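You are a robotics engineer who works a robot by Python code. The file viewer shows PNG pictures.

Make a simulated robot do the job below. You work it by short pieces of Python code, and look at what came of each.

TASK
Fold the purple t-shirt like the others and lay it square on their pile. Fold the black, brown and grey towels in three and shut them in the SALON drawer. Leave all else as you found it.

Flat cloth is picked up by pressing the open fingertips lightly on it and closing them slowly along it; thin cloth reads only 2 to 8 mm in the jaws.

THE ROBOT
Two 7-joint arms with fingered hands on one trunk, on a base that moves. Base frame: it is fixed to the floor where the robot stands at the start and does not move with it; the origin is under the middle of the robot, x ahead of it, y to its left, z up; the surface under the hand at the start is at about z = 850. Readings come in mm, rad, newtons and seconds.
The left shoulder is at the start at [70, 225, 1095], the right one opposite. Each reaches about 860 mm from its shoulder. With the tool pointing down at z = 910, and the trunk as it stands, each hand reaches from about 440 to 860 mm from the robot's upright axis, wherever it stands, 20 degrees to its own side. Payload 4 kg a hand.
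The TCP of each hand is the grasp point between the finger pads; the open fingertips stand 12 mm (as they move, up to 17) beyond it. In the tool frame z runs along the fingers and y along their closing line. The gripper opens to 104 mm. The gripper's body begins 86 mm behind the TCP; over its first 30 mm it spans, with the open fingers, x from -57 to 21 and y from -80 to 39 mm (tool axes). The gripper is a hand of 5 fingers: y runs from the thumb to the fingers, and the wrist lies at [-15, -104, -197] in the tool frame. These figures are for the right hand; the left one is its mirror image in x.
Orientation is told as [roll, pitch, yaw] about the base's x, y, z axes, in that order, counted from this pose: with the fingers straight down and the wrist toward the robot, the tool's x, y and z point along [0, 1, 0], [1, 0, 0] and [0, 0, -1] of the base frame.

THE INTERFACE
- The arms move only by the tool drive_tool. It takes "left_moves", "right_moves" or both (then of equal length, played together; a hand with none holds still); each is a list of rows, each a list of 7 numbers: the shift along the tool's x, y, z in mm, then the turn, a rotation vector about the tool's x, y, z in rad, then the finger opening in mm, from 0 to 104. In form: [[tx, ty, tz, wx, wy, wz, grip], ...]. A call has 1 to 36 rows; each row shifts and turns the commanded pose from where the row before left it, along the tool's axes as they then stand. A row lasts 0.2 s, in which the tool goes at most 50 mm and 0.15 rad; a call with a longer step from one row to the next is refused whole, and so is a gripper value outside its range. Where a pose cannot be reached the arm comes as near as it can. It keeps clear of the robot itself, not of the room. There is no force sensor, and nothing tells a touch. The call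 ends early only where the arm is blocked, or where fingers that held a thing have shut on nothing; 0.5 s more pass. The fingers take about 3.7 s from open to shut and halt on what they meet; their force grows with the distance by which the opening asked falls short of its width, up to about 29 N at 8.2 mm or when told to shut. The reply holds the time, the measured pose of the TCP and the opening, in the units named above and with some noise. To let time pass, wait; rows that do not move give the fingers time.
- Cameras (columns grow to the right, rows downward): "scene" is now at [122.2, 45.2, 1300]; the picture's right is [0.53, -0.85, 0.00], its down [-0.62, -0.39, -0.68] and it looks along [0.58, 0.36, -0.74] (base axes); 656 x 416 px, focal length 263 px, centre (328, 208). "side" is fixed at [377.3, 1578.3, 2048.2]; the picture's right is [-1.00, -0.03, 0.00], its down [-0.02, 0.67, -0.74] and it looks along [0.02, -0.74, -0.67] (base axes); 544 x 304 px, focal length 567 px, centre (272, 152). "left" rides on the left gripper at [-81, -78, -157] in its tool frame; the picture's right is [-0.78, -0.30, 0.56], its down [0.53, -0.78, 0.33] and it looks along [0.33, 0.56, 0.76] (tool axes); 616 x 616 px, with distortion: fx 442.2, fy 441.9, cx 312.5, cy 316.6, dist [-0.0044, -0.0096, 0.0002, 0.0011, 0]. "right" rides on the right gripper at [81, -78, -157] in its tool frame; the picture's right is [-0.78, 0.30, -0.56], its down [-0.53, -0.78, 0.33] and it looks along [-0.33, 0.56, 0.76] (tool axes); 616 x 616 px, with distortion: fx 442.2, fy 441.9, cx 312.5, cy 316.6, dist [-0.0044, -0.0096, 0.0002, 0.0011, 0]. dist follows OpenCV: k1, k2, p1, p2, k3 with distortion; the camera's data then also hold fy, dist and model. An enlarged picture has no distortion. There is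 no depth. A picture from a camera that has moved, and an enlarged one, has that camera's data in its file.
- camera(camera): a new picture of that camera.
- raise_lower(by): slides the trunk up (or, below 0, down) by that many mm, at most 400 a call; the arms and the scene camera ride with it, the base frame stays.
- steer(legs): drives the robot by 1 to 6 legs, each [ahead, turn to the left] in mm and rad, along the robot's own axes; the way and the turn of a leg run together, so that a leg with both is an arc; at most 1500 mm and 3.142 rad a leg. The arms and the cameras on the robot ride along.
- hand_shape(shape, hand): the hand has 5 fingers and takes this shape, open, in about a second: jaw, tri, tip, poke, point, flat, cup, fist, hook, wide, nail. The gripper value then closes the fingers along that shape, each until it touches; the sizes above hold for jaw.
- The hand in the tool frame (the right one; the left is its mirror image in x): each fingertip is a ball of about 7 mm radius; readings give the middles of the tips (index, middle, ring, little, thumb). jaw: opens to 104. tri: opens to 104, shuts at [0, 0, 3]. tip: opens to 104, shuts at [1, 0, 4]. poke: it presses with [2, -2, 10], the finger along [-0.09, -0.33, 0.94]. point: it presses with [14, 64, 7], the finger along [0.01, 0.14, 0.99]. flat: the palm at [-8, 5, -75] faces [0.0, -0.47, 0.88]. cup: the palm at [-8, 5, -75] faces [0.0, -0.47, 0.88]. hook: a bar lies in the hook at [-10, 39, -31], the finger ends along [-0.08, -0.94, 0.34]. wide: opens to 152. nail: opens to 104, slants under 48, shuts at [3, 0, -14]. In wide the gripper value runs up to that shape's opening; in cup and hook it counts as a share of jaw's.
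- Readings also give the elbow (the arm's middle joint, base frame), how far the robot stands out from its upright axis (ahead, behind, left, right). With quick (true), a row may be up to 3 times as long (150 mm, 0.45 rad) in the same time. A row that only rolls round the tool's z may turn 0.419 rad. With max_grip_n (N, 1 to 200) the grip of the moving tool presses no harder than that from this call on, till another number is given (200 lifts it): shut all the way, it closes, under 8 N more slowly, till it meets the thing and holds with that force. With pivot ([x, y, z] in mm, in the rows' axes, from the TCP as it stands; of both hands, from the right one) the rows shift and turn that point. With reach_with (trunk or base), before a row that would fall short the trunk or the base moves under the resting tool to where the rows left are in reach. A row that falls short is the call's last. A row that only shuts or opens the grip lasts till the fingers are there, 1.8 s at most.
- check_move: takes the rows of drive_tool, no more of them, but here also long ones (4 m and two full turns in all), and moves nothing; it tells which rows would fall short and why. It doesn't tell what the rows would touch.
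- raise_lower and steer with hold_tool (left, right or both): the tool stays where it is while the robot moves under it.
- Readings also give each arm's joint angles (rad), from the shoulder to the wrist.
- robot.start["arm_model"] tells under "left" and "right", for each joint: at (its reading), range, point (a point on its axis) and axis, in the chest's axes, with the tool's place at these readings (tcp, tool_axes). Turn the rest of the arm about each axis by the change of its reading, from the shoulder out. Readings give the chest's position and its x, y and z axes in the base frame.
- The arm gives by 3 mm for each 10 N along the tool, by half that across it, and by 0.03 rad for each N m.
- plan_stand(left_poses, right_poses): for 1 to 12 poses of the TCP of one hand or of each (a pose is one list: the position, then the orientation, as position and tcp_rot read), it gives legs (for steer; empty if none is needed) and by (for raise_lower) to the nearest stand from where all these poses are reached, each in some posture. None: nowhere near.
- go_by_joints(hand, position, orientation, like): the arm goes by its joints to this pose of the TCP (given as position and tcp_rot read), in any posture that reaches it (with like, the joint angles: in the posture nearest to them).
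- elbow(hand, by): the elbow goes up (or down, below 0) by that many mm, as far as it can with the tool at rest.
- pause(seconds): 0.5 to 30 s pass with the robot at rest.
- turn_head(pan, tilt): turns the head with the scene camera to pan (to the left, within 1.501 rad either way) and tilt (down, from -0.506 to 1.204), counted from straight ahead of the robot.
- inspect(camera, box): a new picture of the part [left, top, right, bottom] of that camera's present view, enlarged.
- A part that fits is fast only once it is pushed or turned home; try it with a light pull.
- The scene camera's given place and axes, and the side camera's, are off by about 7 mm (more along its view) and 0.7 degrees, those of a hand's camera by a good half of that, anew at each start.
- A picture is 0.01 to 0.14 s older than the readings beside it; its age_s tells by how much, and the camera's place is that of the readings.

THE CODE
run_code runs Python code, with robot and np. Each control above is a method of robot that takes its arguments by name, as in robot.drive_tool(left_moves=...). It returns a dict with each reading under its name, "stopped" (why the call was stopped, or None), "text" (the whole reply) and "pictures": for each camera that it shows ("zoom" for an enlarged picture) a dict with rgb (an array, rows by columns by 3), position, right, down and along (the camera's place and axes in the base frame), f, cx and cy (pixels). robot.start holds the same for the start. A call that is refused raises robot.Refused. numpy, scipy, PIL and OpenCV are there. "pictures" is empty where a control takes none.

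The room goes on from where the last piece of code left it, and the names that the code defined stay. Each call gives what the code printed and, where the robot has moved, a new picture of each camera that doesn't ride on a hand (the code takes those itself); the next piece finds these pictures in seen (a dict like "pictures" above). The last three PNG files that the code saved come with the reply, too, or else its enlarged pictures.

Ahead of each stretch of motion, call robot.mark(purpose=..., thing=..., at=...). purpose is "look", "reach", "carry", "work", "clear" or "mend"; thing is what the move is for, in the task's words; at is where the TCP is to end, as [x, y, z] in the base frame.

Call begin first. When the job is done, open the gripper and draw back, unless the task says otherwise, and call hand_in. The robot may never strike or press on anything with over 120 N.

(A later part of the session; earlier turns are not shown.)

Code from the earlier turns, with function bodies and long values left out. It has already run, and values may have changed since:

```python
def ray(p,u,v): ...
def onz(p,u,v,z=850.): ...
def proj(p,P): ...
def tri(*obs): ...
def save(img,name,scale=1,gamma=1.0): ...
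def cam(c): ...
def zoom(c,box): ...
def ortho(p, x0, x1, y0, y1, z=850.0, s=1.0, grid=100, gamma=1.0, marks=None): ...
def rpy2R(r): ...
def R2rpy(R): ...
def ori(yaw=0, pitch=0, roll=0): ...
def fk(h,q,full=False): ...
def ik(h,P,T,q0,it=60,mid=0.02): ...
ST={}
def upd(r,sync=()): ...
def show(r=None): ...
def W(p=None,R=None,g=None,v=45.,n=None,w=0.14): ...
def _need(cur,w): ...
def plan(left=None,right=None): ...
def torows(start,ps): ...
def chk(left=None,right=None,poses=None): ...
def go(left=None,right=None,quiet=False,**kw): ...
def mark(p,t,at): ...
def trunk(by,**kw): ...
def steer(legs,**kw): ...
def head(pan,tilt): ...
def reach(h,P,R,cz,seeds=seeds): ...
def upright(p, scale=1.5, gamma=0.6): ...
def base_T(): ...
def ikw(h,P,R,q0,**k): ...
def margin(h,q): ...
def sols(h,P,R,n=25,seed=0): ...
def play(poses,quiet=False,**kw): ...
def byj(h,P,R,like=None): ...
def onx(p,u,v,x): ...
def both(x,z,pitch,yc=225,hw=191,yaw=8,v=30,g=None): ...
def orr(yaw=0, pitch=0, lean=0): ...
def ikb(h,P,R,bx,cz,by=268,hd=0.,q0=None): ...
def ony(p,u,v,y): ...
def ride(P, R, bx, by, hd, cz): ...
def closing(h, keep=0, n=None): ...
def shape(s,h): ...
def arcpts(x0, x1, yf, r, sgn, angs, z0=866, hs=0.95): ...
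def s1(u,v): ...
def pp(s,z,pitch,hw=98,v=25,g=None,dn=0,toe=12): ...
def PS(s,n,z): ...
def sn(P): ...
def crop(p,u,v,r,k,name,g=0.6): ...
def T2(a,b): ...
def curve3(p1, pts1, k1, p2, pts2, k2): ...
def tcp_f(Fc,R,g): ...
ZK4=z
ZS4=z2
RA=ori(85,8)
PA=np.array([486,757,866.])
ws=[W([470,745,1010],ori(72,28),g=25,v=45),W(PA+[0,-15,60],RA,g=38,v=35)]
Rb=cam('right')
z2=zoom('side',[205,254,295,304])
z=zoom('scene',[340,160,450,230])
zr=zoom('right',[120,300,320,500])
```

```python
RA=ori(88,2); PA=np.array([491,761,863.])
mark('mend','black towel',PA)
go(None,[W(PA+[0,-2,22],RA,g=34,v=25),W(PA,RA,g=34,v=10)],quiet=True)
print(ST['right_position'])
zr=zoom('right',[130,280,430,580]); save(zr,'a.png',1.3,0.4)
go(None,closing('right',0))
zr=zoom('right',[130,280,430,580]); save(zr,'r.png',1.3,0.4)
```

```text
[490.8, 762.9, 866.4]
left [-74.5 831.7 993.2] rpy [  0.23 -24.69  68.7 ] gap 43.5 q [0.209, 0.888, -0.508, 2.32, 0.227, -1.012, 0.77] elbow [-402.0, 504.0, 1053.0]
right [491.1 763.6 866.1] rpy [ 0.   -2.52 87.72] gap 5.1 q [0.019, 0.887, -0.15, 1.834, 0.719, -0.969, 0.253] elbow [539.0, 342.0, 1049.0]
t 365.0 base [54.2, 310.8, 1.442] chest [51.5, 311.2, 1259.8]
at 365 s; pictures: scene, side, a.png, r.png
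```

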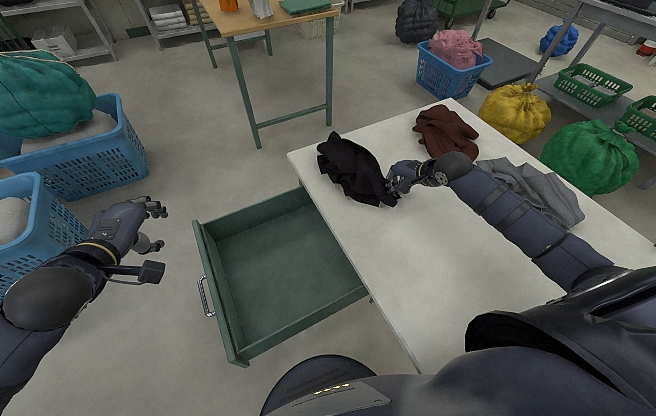

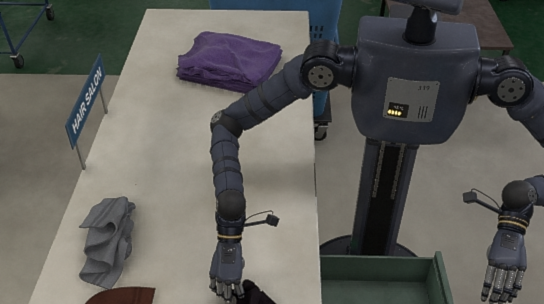

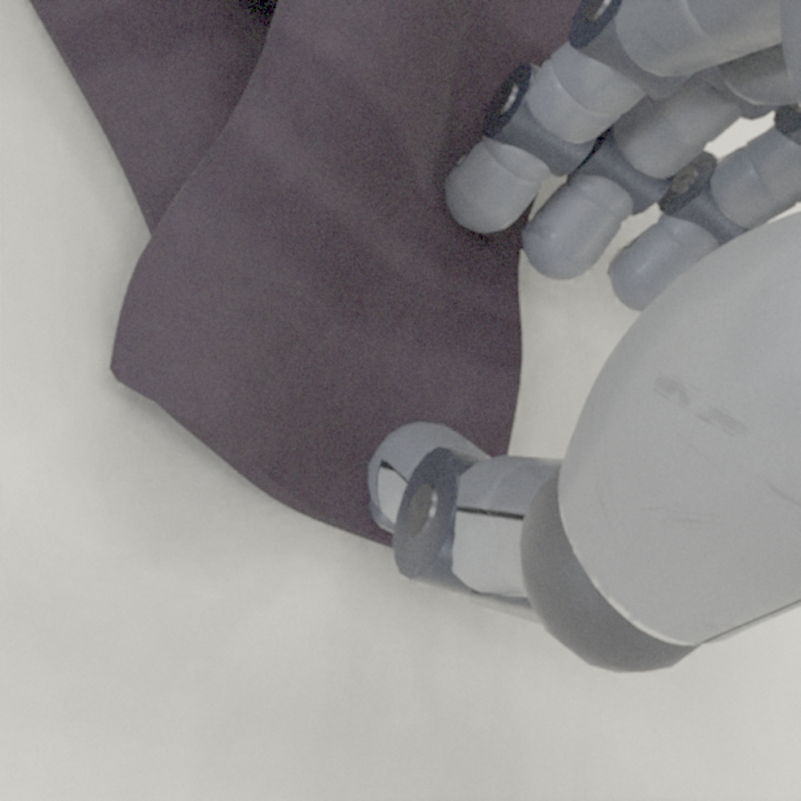

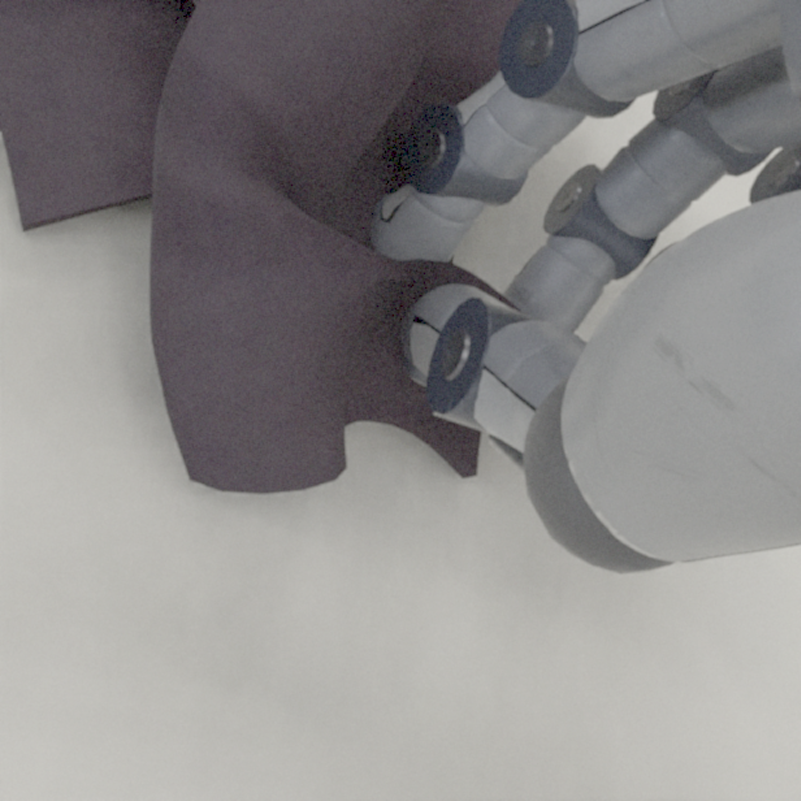

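```python
mark('carry','black towel',[480,745,1080])
go(None,[W(PA+[0,0,25],RA,v=12),W([480,745,1080],ori(70,35),v=30)])
zr=zoom('right',[60,230,446,616]); save(zr,'a.png',1.2,0.4)
z=zoom('scene',[260,70,500,250]); save(z,'b.png',1.5,0.45)
```

```text
left [-74.4 832.  993.1] rpy [  0.29 -24.69  68.7 ] gap 43.5 q [0.209, 0.888, -0.508, 2.32, 0.227, -1.012, 0.77] elbow [-402.0, 504.0, 1053.0]
right [ 479.8  745.9 1081. ] rpy [ -0.29 -35.29  70.19] gap 0.8 q [-0.173, 0.752, 0.241, 2.438, 0.199, -1.126, 0.661] elbow [508.0, 300.0, 1022.0]
t 367.6 base [54.2, 310.8, 1.442] chest [51.6, 311.5, 1259.8]
at 368 s; pictures: scene, side, a.png, b.png
```

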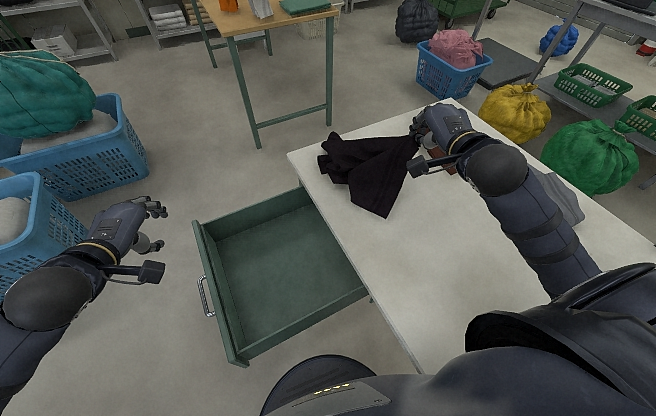

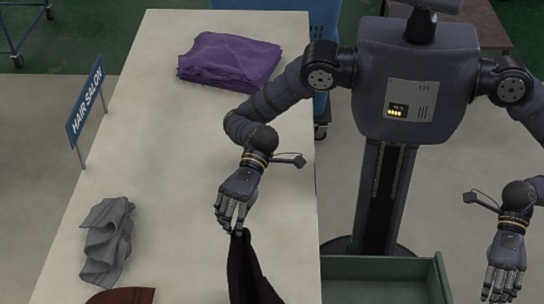

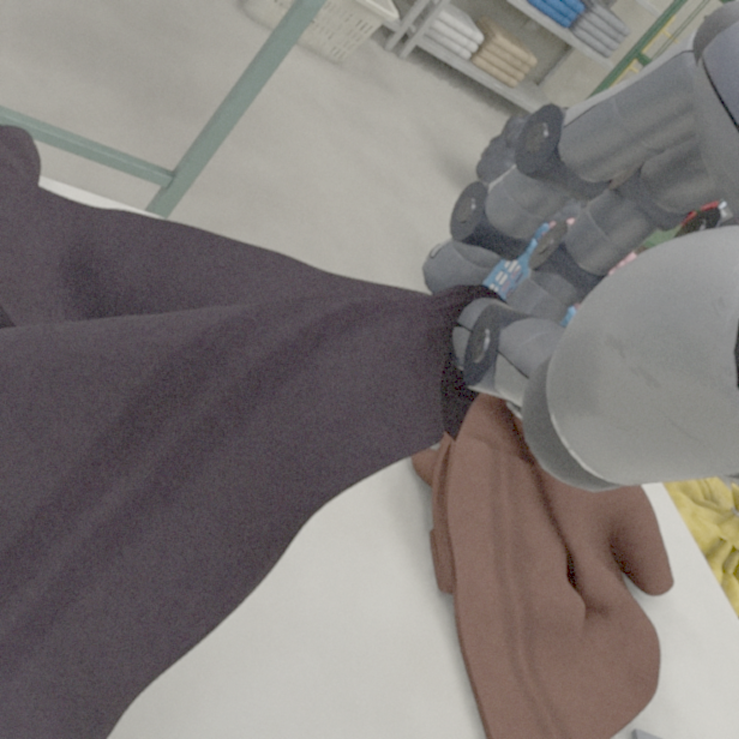

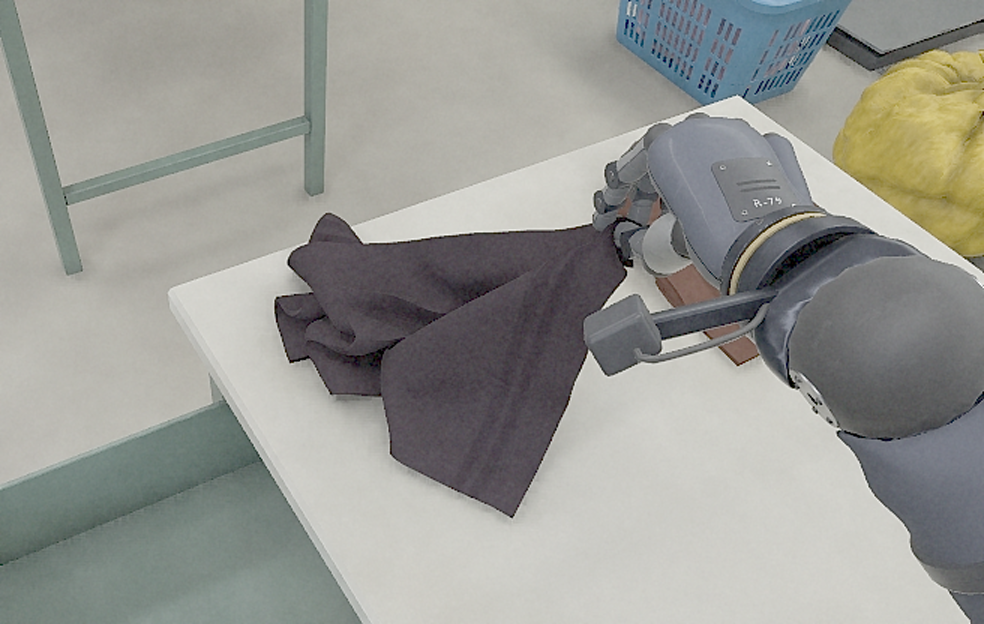

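```python
z=zoom('scene',[320,130,440,230]); save(z,'a.png',2,0.4); ZK6=z
z2=zoom('side',[190,220,330,304]); save(z2,'b.png',2,0.4); ZS6=z2
Rb=cam('right'); save(Rb,'r.png',1.2,0.4)
```

```text
at 369 s; pictures: a.png, b.png, r.png
```

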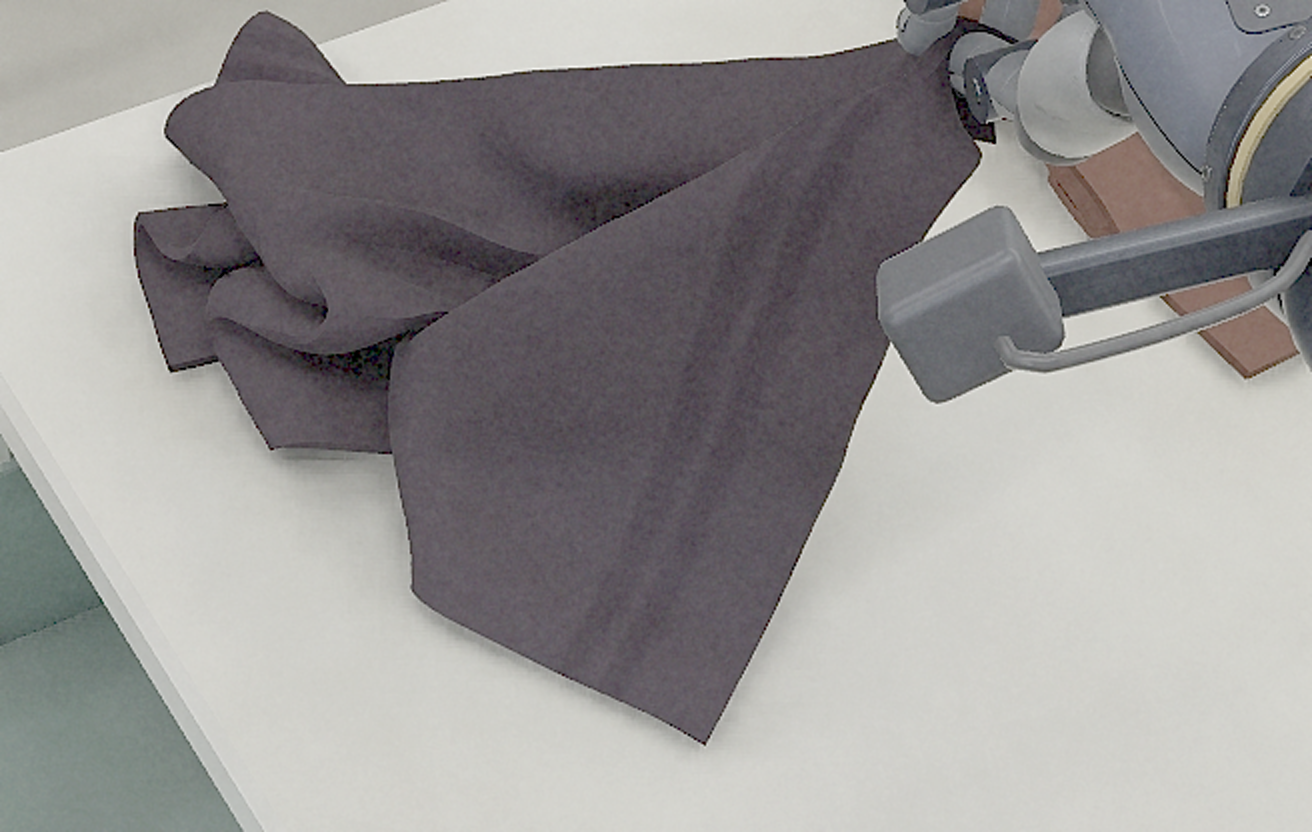

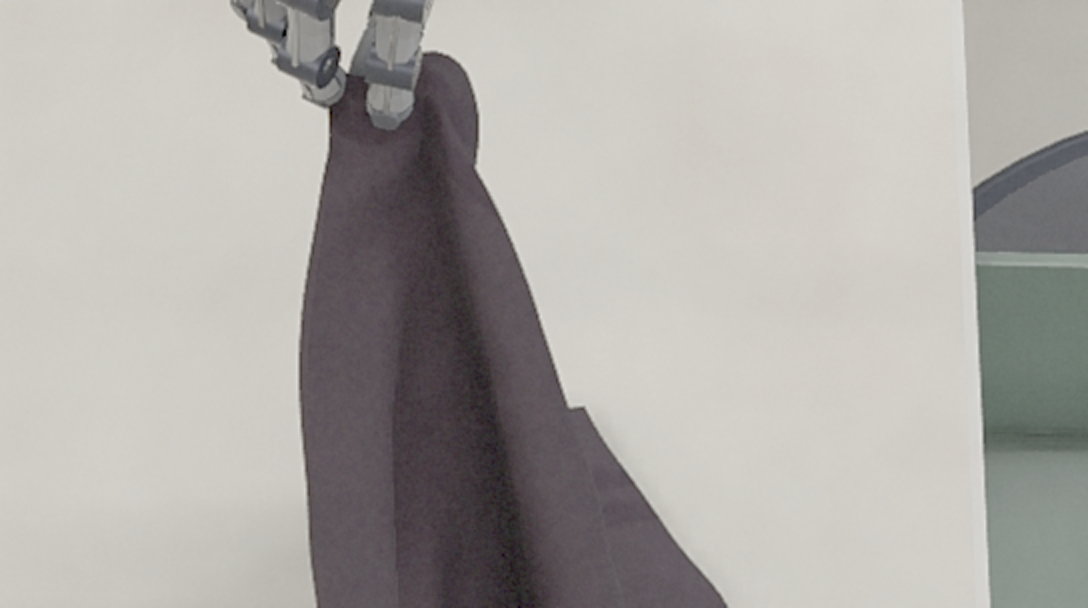

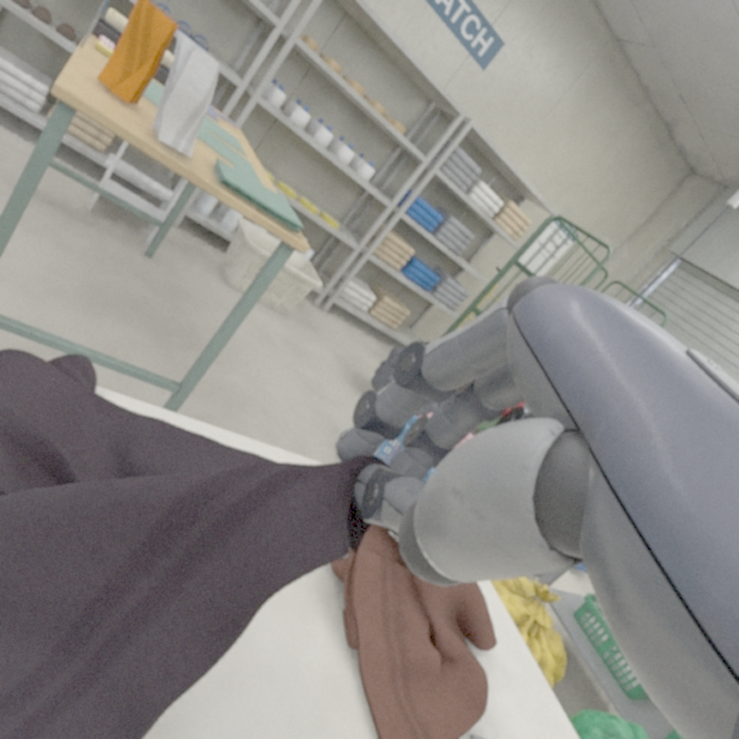

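```python
print('B',tri((ZK6,706/2,743/2),(ZS6,584/2,407/2)), onz(ZK6,706/2,743/2,855), onz(ZK6,413/2,592/2,855))
for cz in (1260,):
  for hd_ in (0.9,0.75,0.6):
    print(hd_,ikb('right',[620,690,930],ori(80,22),54,cz,311,hd_,q0=np.array(ST['right_joint angles'])),ikb('left',[430,715,863],ori(50,2),54,cz,311,hd_,q0=np.array(ST['left_joint angles'])))
```

```text
B (array([418.99, 708.73, 843.46]), [2.2, 2.2]) [415.12 702.94 855.  ] [361.76 800.61 855.  ]
0.9 (array([ 0.63,  0.76, -0.74,  1.58,  0.9 , -0.6 ,  0.04]), array([ 542.,  215., 1067.])) (array([ 0.48, -0.06, -0.77,  1.53, -0.17, -1.41,  0.76]), array([ 49., 613., 974.]))
0.75 (array([ 0.78,  0.56, -0.88,  1.43,  0.96, -0.61, -0.07]), array([ 524.,  220., 1064.])) (array([ 0.49,  0.16, -0.8 ,  1.67, -0.08, -1.48,  0.92]), array([ 48., 665., 977.]))
0.6 (array([ 0.89,  0.35, -0.99,  1.25,  1.05, -0.6 , -0.19]), array([ 503.,  226., 1071.])) (array([ 0.4 ,  0.3 , -0.7 ,  1.81, -0.07, -1.53,  0.97]), array([ 51., 685., 972.]))
at 369 s; pictures: none, as the robot has not moved
```

```python
mark('reach','black towel',[420,710,930])
head(0.0,0.95)
steer([[0,-0.59]],hold_tool='right')
wl=[W([330,760,990],ori(42,18),g=38,v=35),W([395,715,960],ori(46,10),g=38,v=30)]
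wr=[W([550,715,1030],ori(75,30),v=30),W([615,690,935],ori(78,24),v=25)]
rr=chk(wl,wr)
```

```text
left [235.  814.7 992.7] rpy [  0.23 -24.58  34.78] gap 43.5 q [0.206, 0.888, -0.503, 2.318, 0.234, -1.007, 0.761] elbow [-220.0, 723.0, 1053.0]
right [ 478.   748.1 1079.8] rpy [ -0.17 -35.01  70.42] gap 0.8 q [0.581, 0.29, -0.599, 1.988, 0.147, -1.091, 0.447] elbow [455.0, 304.0, 1002.0]
t 375.8 base [53.5, 313.2, 0.853] chest [51.6, 311.6, 1260.2]
check 9 rows: every row is in reach
left fingertips at the last pose, as now bent (base frame): [[420.0, 731.0, 962.0], [407.0, 743.0, 962.0], [395.0, 754.0, 966.0], [384.0, 765.0, 978.0], [375.0, 694.0, 953.0]]
right fingertips at the last pose, as now bent (base frame): [[608.0, 702.0, 935.0], [630.0, 697.0, 935.0], [643.0, 685.0, 936.0], [657.0, 679.0, 948.0], [616.0, 688.0, 935.0]]
at 376 s; pictures: scene, side
```

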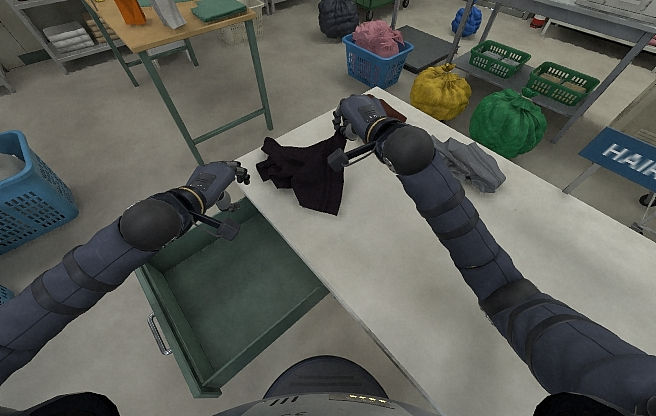

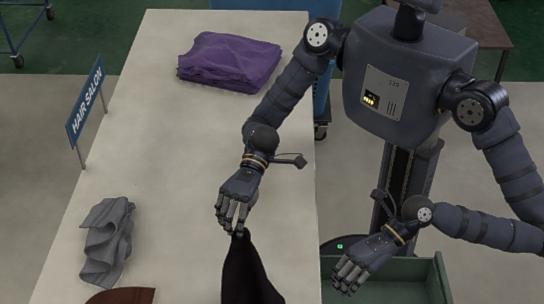

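```python
wl=[W([310,770,990],ori(40,20),g=38,v=35),W([385,705,955],ori(46,10),g=38,v=30)]
wr=[W([555,718,1038],ori(75,30),v=30),W([632,688,925],ori(78,24),v=25)]
go(wl,wr)
Lb=cam('left'); save(Lb,'l.png',1.5,0.4)
z2=zoom('side',[170,220,330,304]); save(z2,'b.png',2,0.4)
z=zoom('scene',[240,120,440,250]); save(z,'a.png',2,0.4)
```

```text
left [384.6 705.3 955.2] rpy [  0.   -10.03  45.89] gap 38.9 q [0.52, 0.173, -0.859, 1.969, -0.091, -1.614, 0.824] elbow [11.0, 671.0, 982.0]
right [632.  687.9 925. ] rpy [ -0.11 -24.18  78.09] gap 0.6 q [0.585, 0.634, -0.63, 1.506, 0.901, -0.614, -0.098] elbow [515.0, 217.0, 1042.0]
t 378.6 base [53.5, 313.2, 0.854] chest [51.4, 311.5, 1260.1]
at 379 s; pictures: scene, side, l.png, b.png, a.png
```

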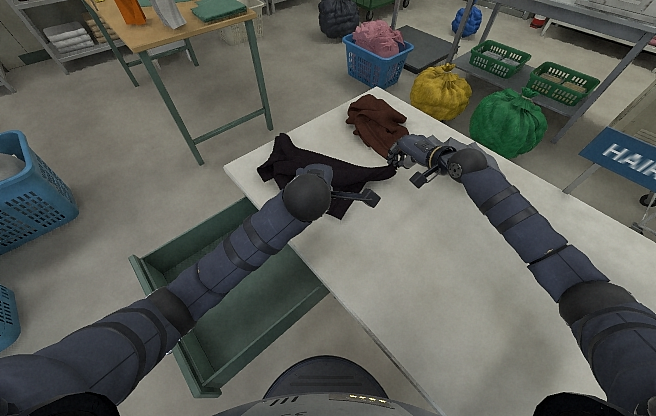

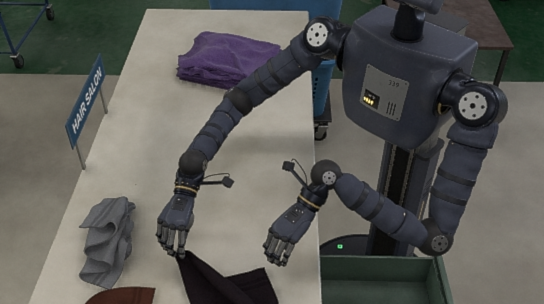

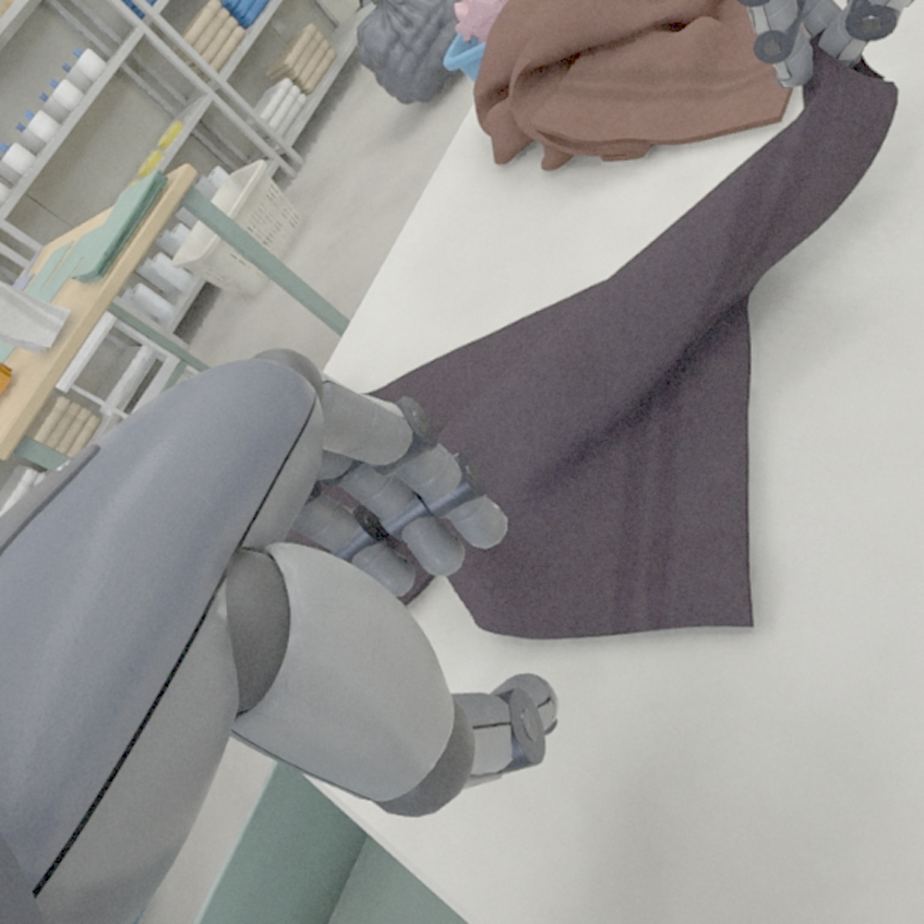

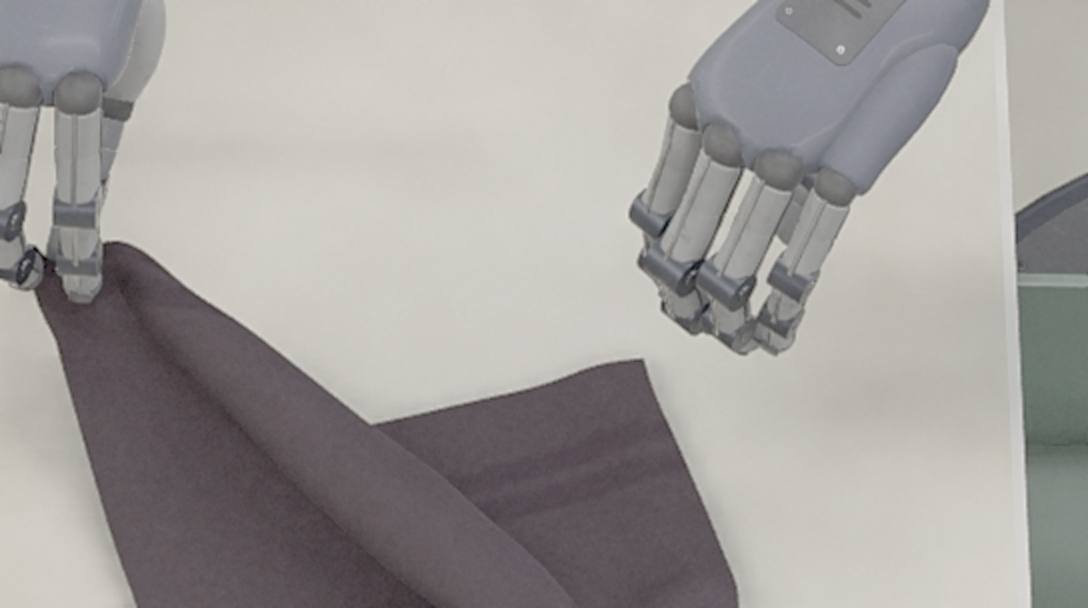

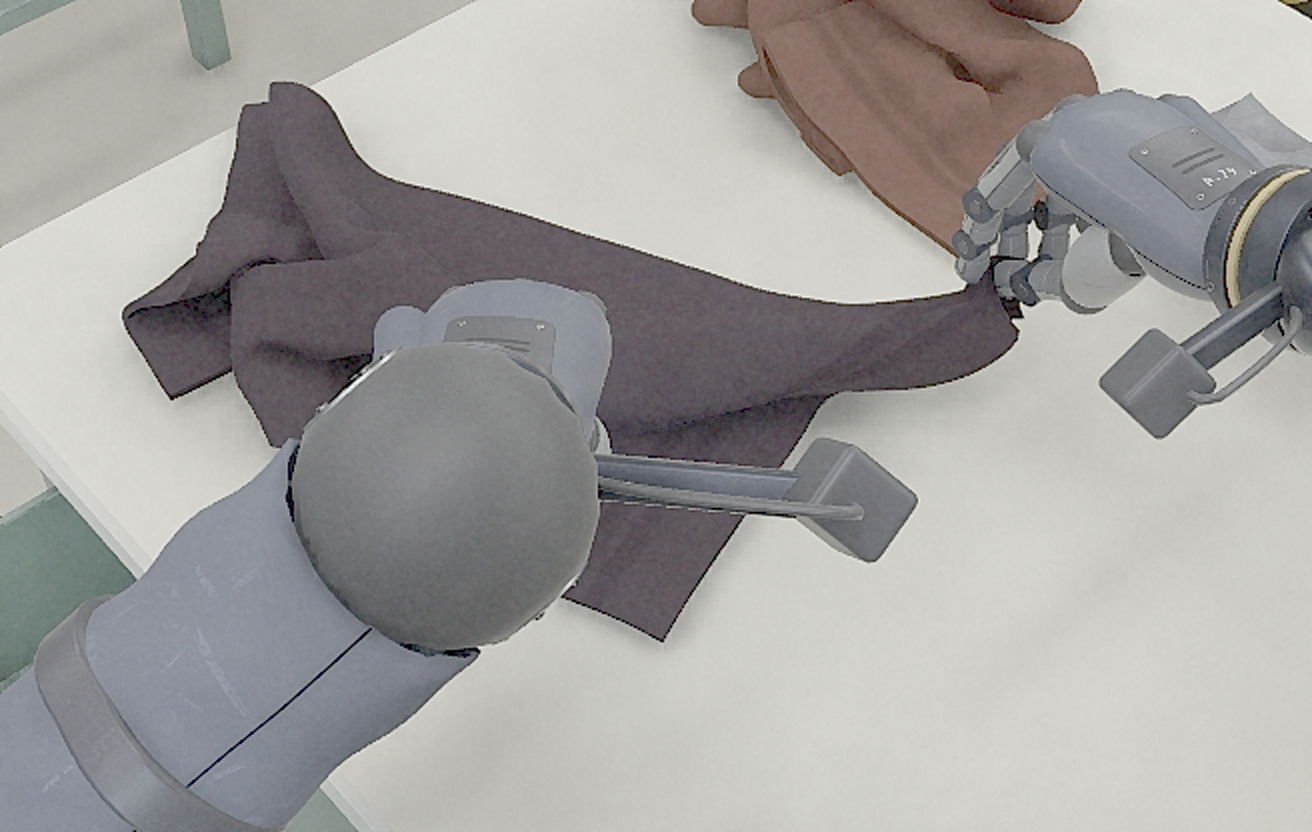

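```python
def lpx(p,u,v,z,k=1.5): return onz(p,(u-9)/k,(v-6)/k,z)
Bc=lpx(Lb,752,626,857); e1=lpx(Lb,748,400,857)-Bc; e2=lpx(Lb,600,634,857)-Bc
print(Bc,np.degrees(np.arctan2(e1[1],e1[0])),np.degrees(np.arctan2(e2[1],e2[0])), onz(z,665/2,640/2,856))
yw=62; d=np.array([np.cos(np.radians(yw)),np.sin(np.radians(yw)),0])
bis=e1/np.linalg.norm(e1)+e2/np.linalg.norm(e2); bis/=np.linalg.norm(bis)
PB=Bc+bis*13+d*24.5; PB[2]=863; RB=ori(yw,2); print(PB)
ws=[W(PB+[-4,-4,35],ori(yw-4,5),g=34,v=25),W(PB,RB,g=34,v=12)]
rr=chk(ws,None)
```

```text
[421.82 671.69 857.  ] 19.420727941505838 110.8308629685937 [418.37 675.92 856.  ]
[438.79 705.11 863.  ]
check 7 rows: every row is in reach
left fingertips at the last pose, as now bent (base frame): [[456.0, 725.0, 860.0], [441.0, 733.0, 860.0], [427.0, 742.0, 864.0], [414.0, 749.0, 876.0], [426.0, 681.0, 860.0]]
at 379 s; pictures: scene, side
```

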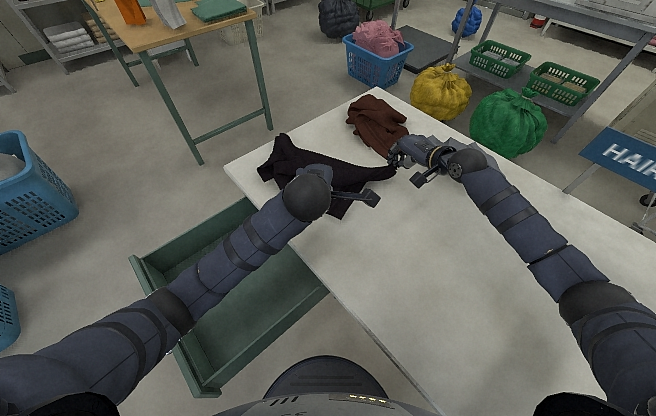

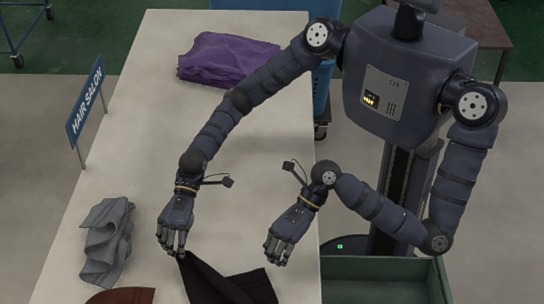

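```python
mark('reach','black towel',PB)
go(ws,None,quiet=True); print(ST['left_position'])
zl=zoom('left',[200,280,500,580]); save(zl,'a.png',1.3,0.4)
go(closing('left',0),None)
zl=zoom('left',[200,280,500,580]); save(zl,'l.png',1.3,0.4)
```

```text
[439.4, 705.2, 864.8]
left [439.4 705.1 864.3] rpy [ 0.11 -2.41 61.99] gap 6.9 q [0.581, -0.023, -0.923, 1.478, -0.176, -1.56, 1.117] elbow [71.0, 640.0, 991.0]
right [631.9 687.6 925.1] rpy [  0.   -24.18  77.98] gap 0.6 q [0.583, 0.634, -0.63, 1.506, 0.899, -0.616, -0.096] elbow [515.0, 217.0, 1041.0]
t 383.1 base [53.5, 313.2, 0.854] chest [51.7, 311.0, 1260.3]
at 383 s; pictures: scene, side, a.png, l.png
```

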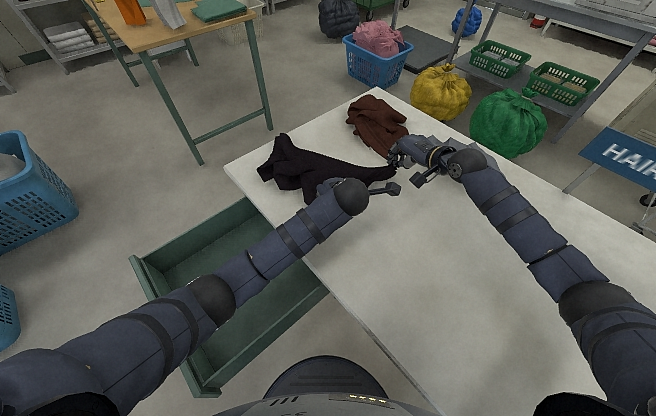

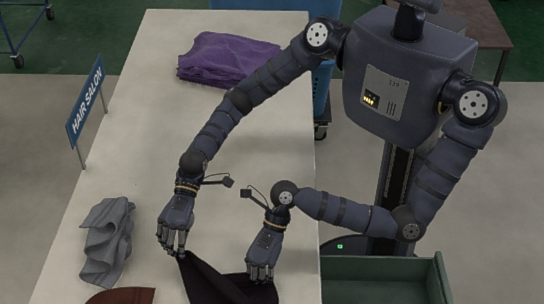

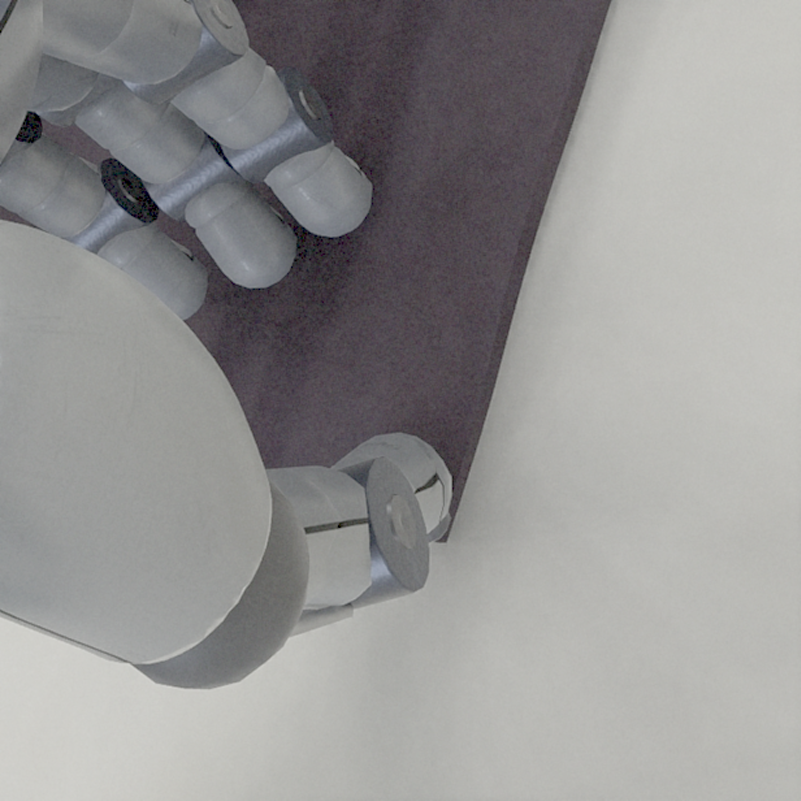

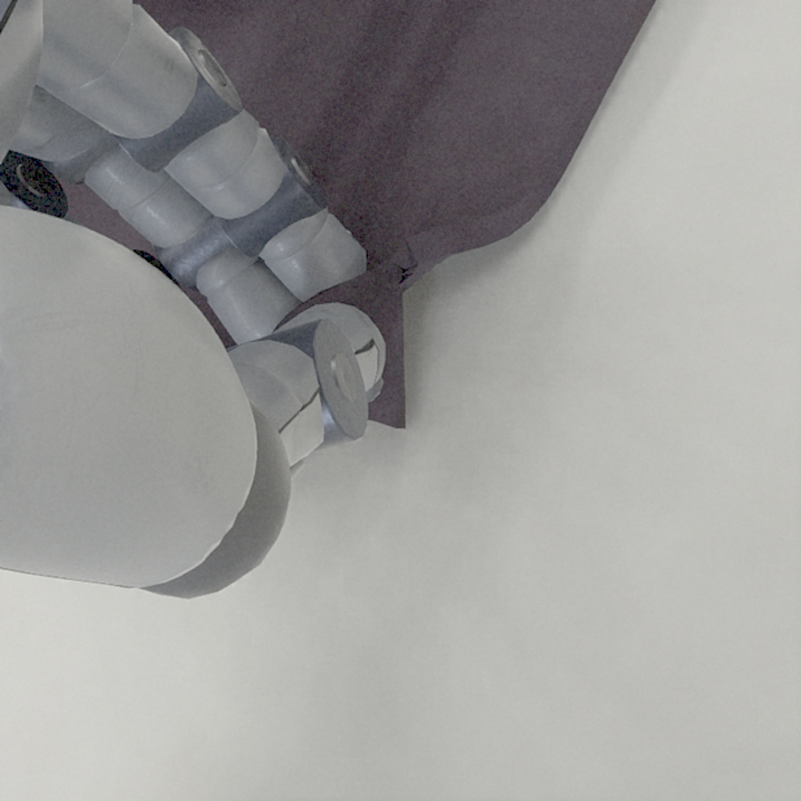

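```python
def bodyW(r,lat,z,pitch,toe,hw,v=35,g=None,base=None):
    x,y,h=base if base is not None else ST['robot x, y, heading']
    f=np.array([np.cos(h),np.sin(h),0]); n=np.array([-np.sin(h),np.cos(h),0]); C=np.array([x,y,z])+f*r+n*lat; H=np.degrees(h)
    return W(C+n*hw,ori(H-toe,pitch),v=v,g=g),W(C-n*hw,ori(H+toe,pitch),v=v,g=g)
a=(W([445,715,930],ori(55,12),v=18),W([620,655,960],ori(74,26),v=18))
b=bodyW(600,-25,1080,40,10,103); c=bodyW(570,0,1250,60,14,105)
rr=chk([a[0],b[0],c[0]],[a[1],b[1],c[1]])
print(b[0]['p'],b[1]['p'],c[0]['p'],c[1]['p'])
```

```text
check 15 rows: every row is in reach
left fingertips at the last pose, as now bent (base frame): [[362.0, 807.0, 1257.0], [349.0, 825.0, 1257.0], [336.0, 835.0, 1253.0], [318.0, 841.0, 1261.0], [348.0, 810.0, 1249.0]]
right fingertips at the last pose, as now bent (base frame): [[503.0, 685.0, 1256.0], [523.0, 676.0, 1256.0], [533.0, 662.0, 1251.0], [542.0, 646.0, 1259.0], [508.0, 672.0, 1248.0]]
[ 388.88  816.79 1080.  ] [ 544.18  681.46 1080.  ] [ 348.81  811.91 1250.  ] [ 507.14  673.95 1250.  ]
at 384 s; pictures: scene, side
```

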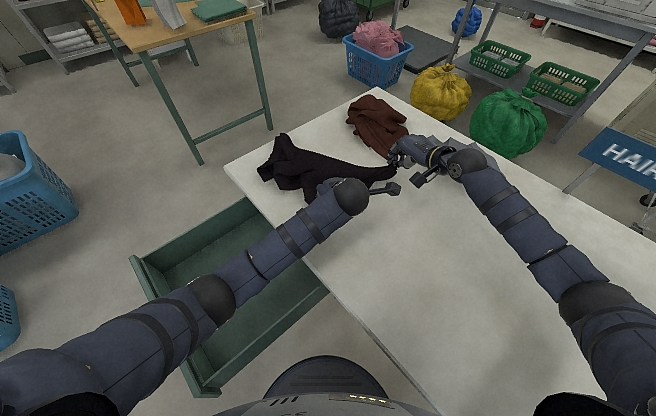

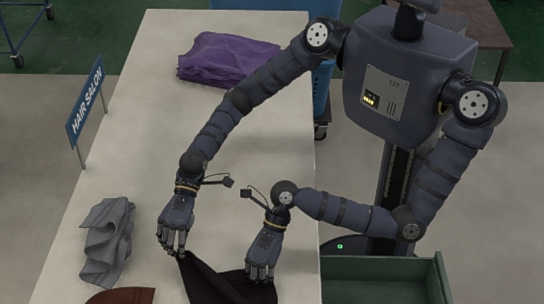

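```python
b=bodyW(615,-40,1080,40,10,103); c=bodyW(610,-15,1250,60,14,105)
mark('carry','black towel',c[1]['p'])
go([a[0],b[0],c[0]],[a[1],b[1],c[1]])
z=zoom('scene',[190,0,470,260]); save(z,'a.png',1.5,0.45)
z2=zoom('side',[130,150,370,304]); save(z2,'b.png',2,0.4)
```

```text
left [ 386.5  832.3 1250.2] rpy [  0.4  -60.22  34.72] gap 1.9 q [0.829, 0.555, -0.698, 2.166, -0.084, -1.016, 0.881] elbow [-48.0, 786.0, 1078.0]
right [ 544.9  694.3 1250. ] rpy [  0.   -60.22  63.03] gap 0.4 q [0.616, 0.347, -0.356, 2.18, 0.072, -0.962, 0.452] elbow [475.0, 294.0, 1016.0]
t 388.1 base [53.5, 313.2, 0.854] chest [52.1, 311.4, 1260.5]
at 389 s; pictures: scene, side, a.png, b.png
```

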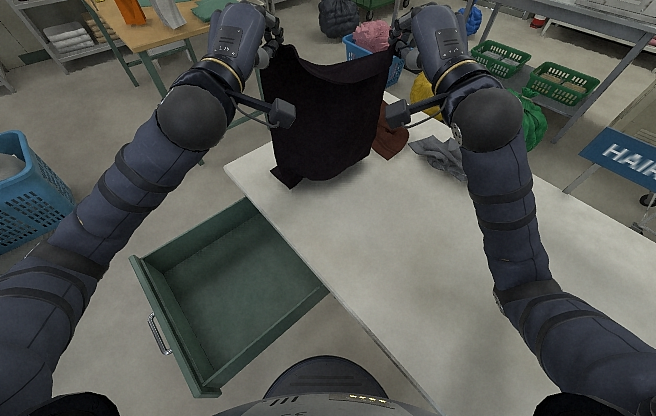

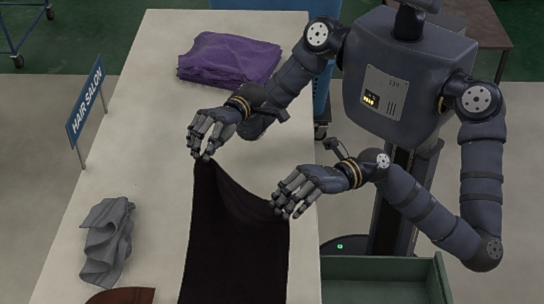

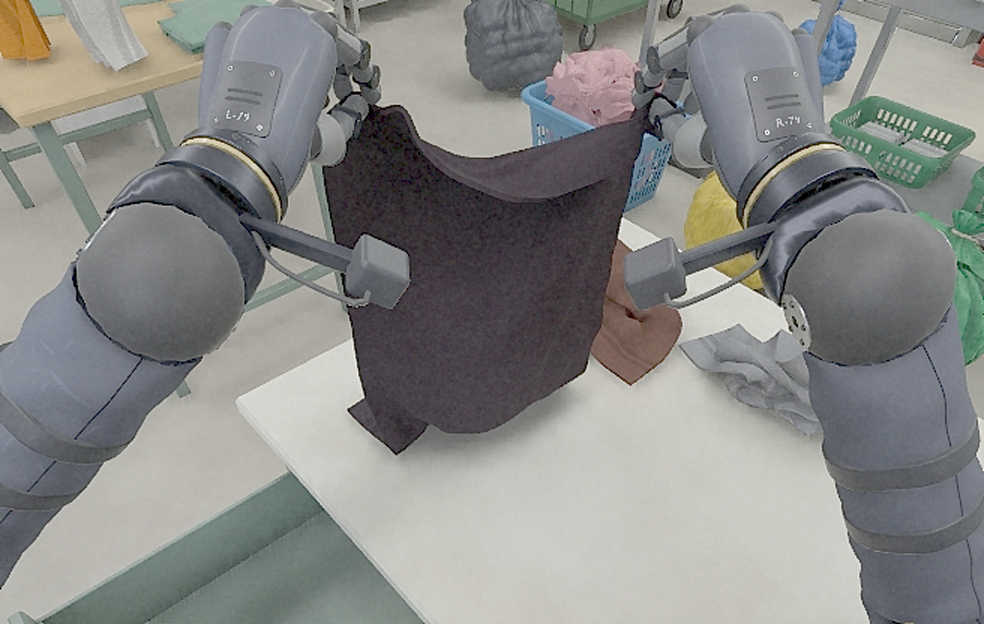

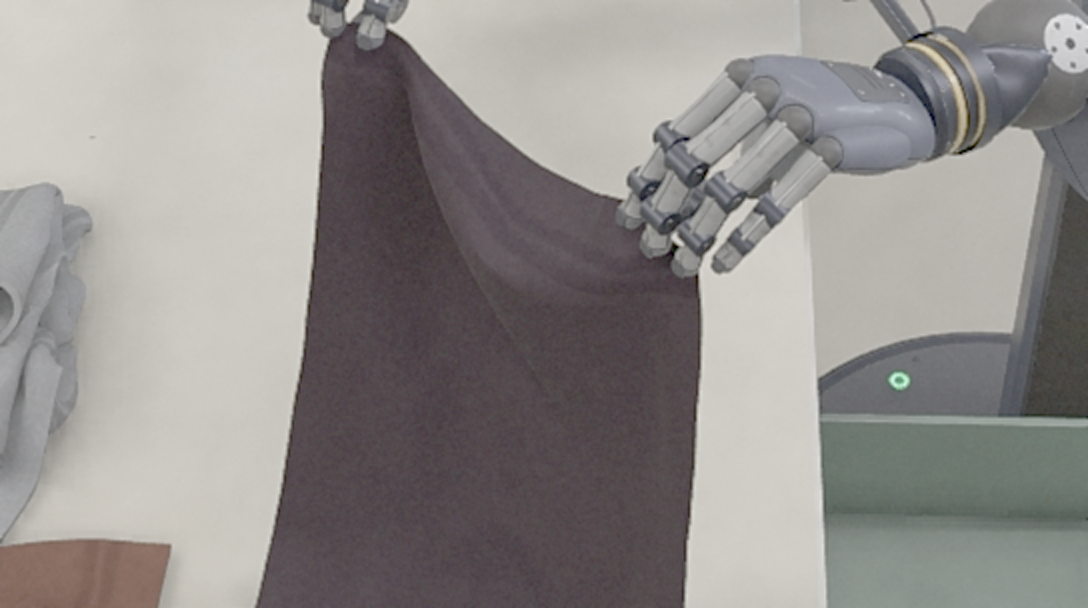

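```python
c=bodyW(600,0,1375,66,14,120,v=30)
rr=chk([c[0]],[c[1]])
mark('carry','black towel',c[1]['p'])
go([c[0]],[c[1]])
z=zoom('scene',[190,0,470,260]); save(z,'a.png',1.5,0.45)
z2=zoom('side',[130,130,370,304]); save(z2,'b.png',2,0.4)
```

```text
check 5 rows: every row is in reach
left fingertips at the last pose, as now bent (base frame): [[369.0, 841.0, 1384.0], [358.0, 858.0, 1383.0], [344.0, 867.0, 1378.0], [326.0, 873.0, 1384.0], [357.0, 843.0, 1376.0]]
right fingertips at the last pose, as now bent (base frame): [[534.0, 697.0, 1382.0], [554.0, 688.0, 1382.0], [564.0, 674.0, 1377.0], [572.0, 658.0, 1383.0], [540.0, 685.0, 1375.0]]
left [ 357.2  844.2 1375.2] rpy [  0.52 -66.    34.61] gap 1.6 q [1.08, 0.593, -0.597, 2.161, 0.154, -1.094, 0.805] elbow [-36.0, 819.0, 1143.0]
right [ 537.8  686.7 1374.9] rpy [  0.4 -66.   62.8] gap 0.4 q [0.923, 0.316, -0.335, 2.159, 0.164, -1.14, 0.447] elbow [513.0, 351.1, 1085.0]
t 391.2 base [53.5, 313.2, 0.854] chest [51.5, 311.4, 1260.0]
at 392 s; pictures: scene, side, a.png, b.png
```

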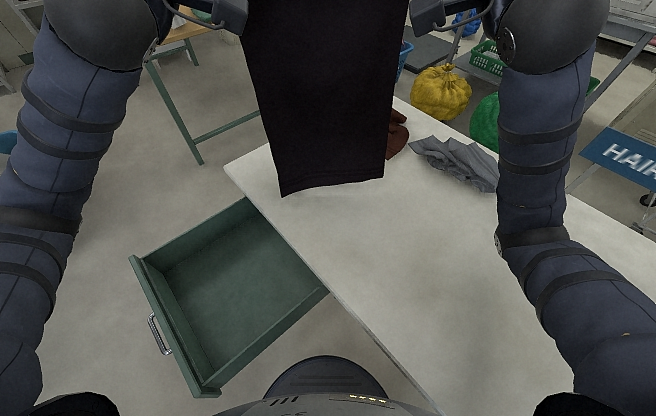

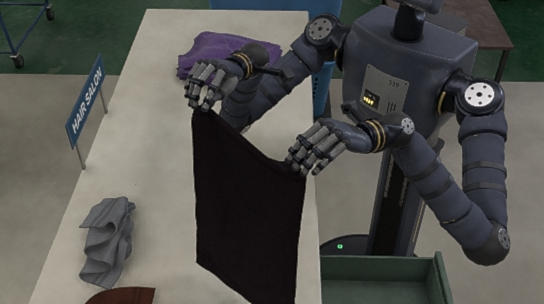

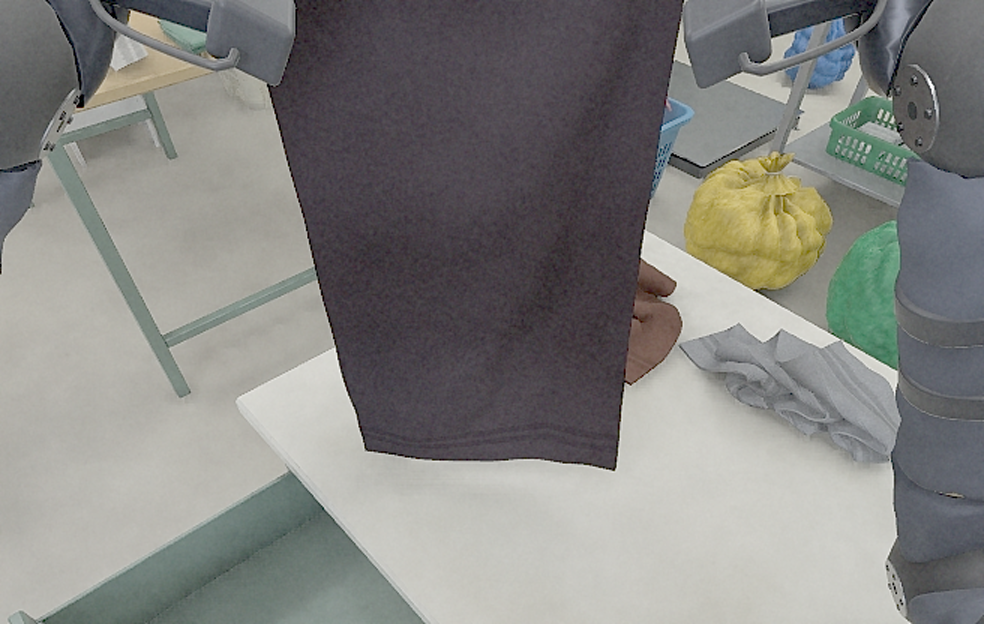

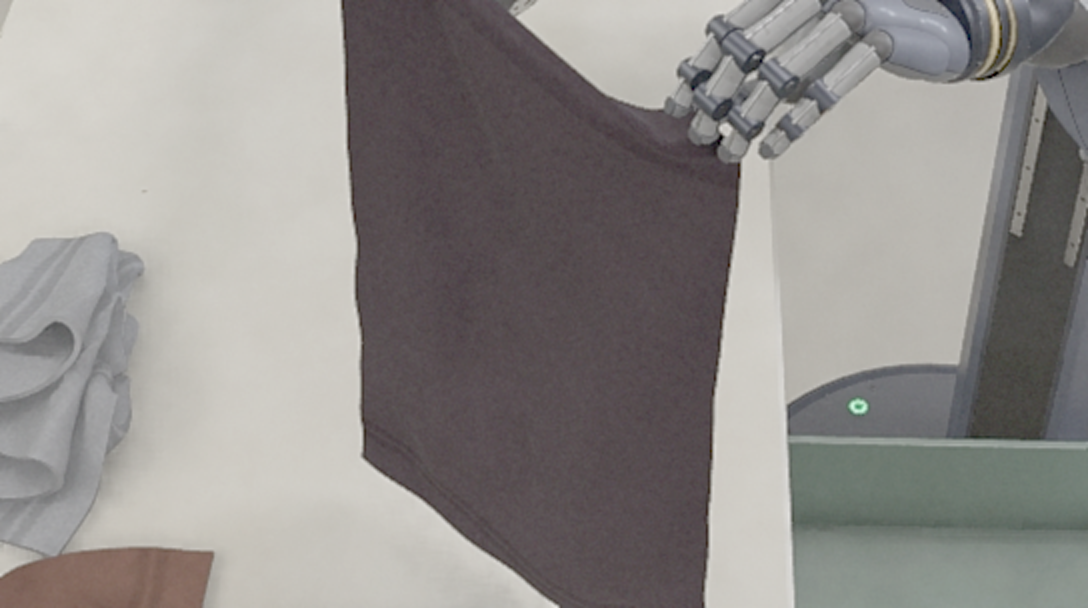

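```python
Pr,e=tri((z,615/1.5,470/1.5),(z2,362/2,456/2)); print(Pr,e)
Pl=onz(z,366/1.5,449/1.5,Pr[2]); print(Pl,np.linalg.norm(Pl-Pr))
qR=np.array(ST['right_joint angles']); qL=np.array(ST['left_joint angles'])
for (x,zz,pit) in [(850,1300,60),(800,1250,55),(620,1050,45),(400,880,25),(380,875,30),(850,863,5),(820,863,5),(800,863,3)]:
    print(x,zz,pit,ikb('right',[x,180,zz],ori(12,pit),128,1260,311,0,q0=qR),ikb('left',[x,420,zz],ori(-12,pit),128,1260,311,0,q0=qL))
```

```text
[587.75 667.18 836.37] [10.6, 10.6]
[361.93 901.44 836.37] 325.3795729551579
850 1300 60 (array([ 0.92,  0.3 , -0.39,  1.75,  0.15, -0.84,  0.41]), array([ 461.,   -4., 1082.])) (array([ 1.07,  0.46, -0.69,  1.74,  0.06, -0.84,  0.79]), array([ 469.,  672., 1128.]))
800 1250 55 (array([ 0.77,  0.35, -0.39,  1.96,  0.14, -0.97,  0.44]), array([ 429.,  -19., 1048.])) (array([ 0.95,  0.53, -0.7 ,  1.95,  0.06, -0.97,  0.82]), array([ 442.,  693., 1102.]))
620 1050 45 (array([-0.04,  0.42, -0.38,  2.43, -0.19, -0.87,  0.53]), array([204., -42., 955.])) (array([ 0.24,  0.69, -0.76,  2.41, -0.4 , -1.04,  1.  ]), array([ 275.,  735., 1007.]))
400 880 25 (array([-0.68,  0.72, -0.68,  2.47, -0.94, -0.83,  1.15]), array([  48., -122., 1051.])) (array([-0.08,  0.88, -1.35,  2.45, -0.97, -1.26,  1.4 ]), array([ 184.,  778., 1036.]))
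380 875 30 (array([-0.96,  0.51, -0.47,  2.4 , -1.22, -0.5 ,  1.25]), array([ -31.,  -67., 1077.])) (array([-0.32,  0.86, -1.22,  2.39, -1.22, -1.14,  1.48]), array([ 131.,  774., 1040.]))
850 863 5 (array([ 0.8 ,  0.2 , -0.61,  1.02,  0.4 , -0.93,  0.22]), array([ 443.,   33., 1044.])) (array([ 0.93,  0.27, -0.97,  1.  ,  0.55, -0.85,  0.46]), array([ 463.,  609., 1077.]))
820 863 5 (array([ 0.71,  0.24, -0.6 ,  1.2 ,  0.37, -1.  ,  0.28]), array([ 420.,   17., 1025.])) (array([ 0.86,  0.34, -0.96,  1.18,  0.49, -0.92,  0.54]), array([ 445.,  631., 1062.]))
800 863 3 (array([ 0.67,  0.26, -0.6 ,  1.28,  0.36, -1.07,  0.3 ]), array([ 411.,   11., 1019.])) (array([ 0.84,  0.37, -0.96,  1.27,  0.49, -0.99,  0.56]), array([ 438.,  639., 1058.]))
at 392 s; pictures: none, as the robot has not moved
```

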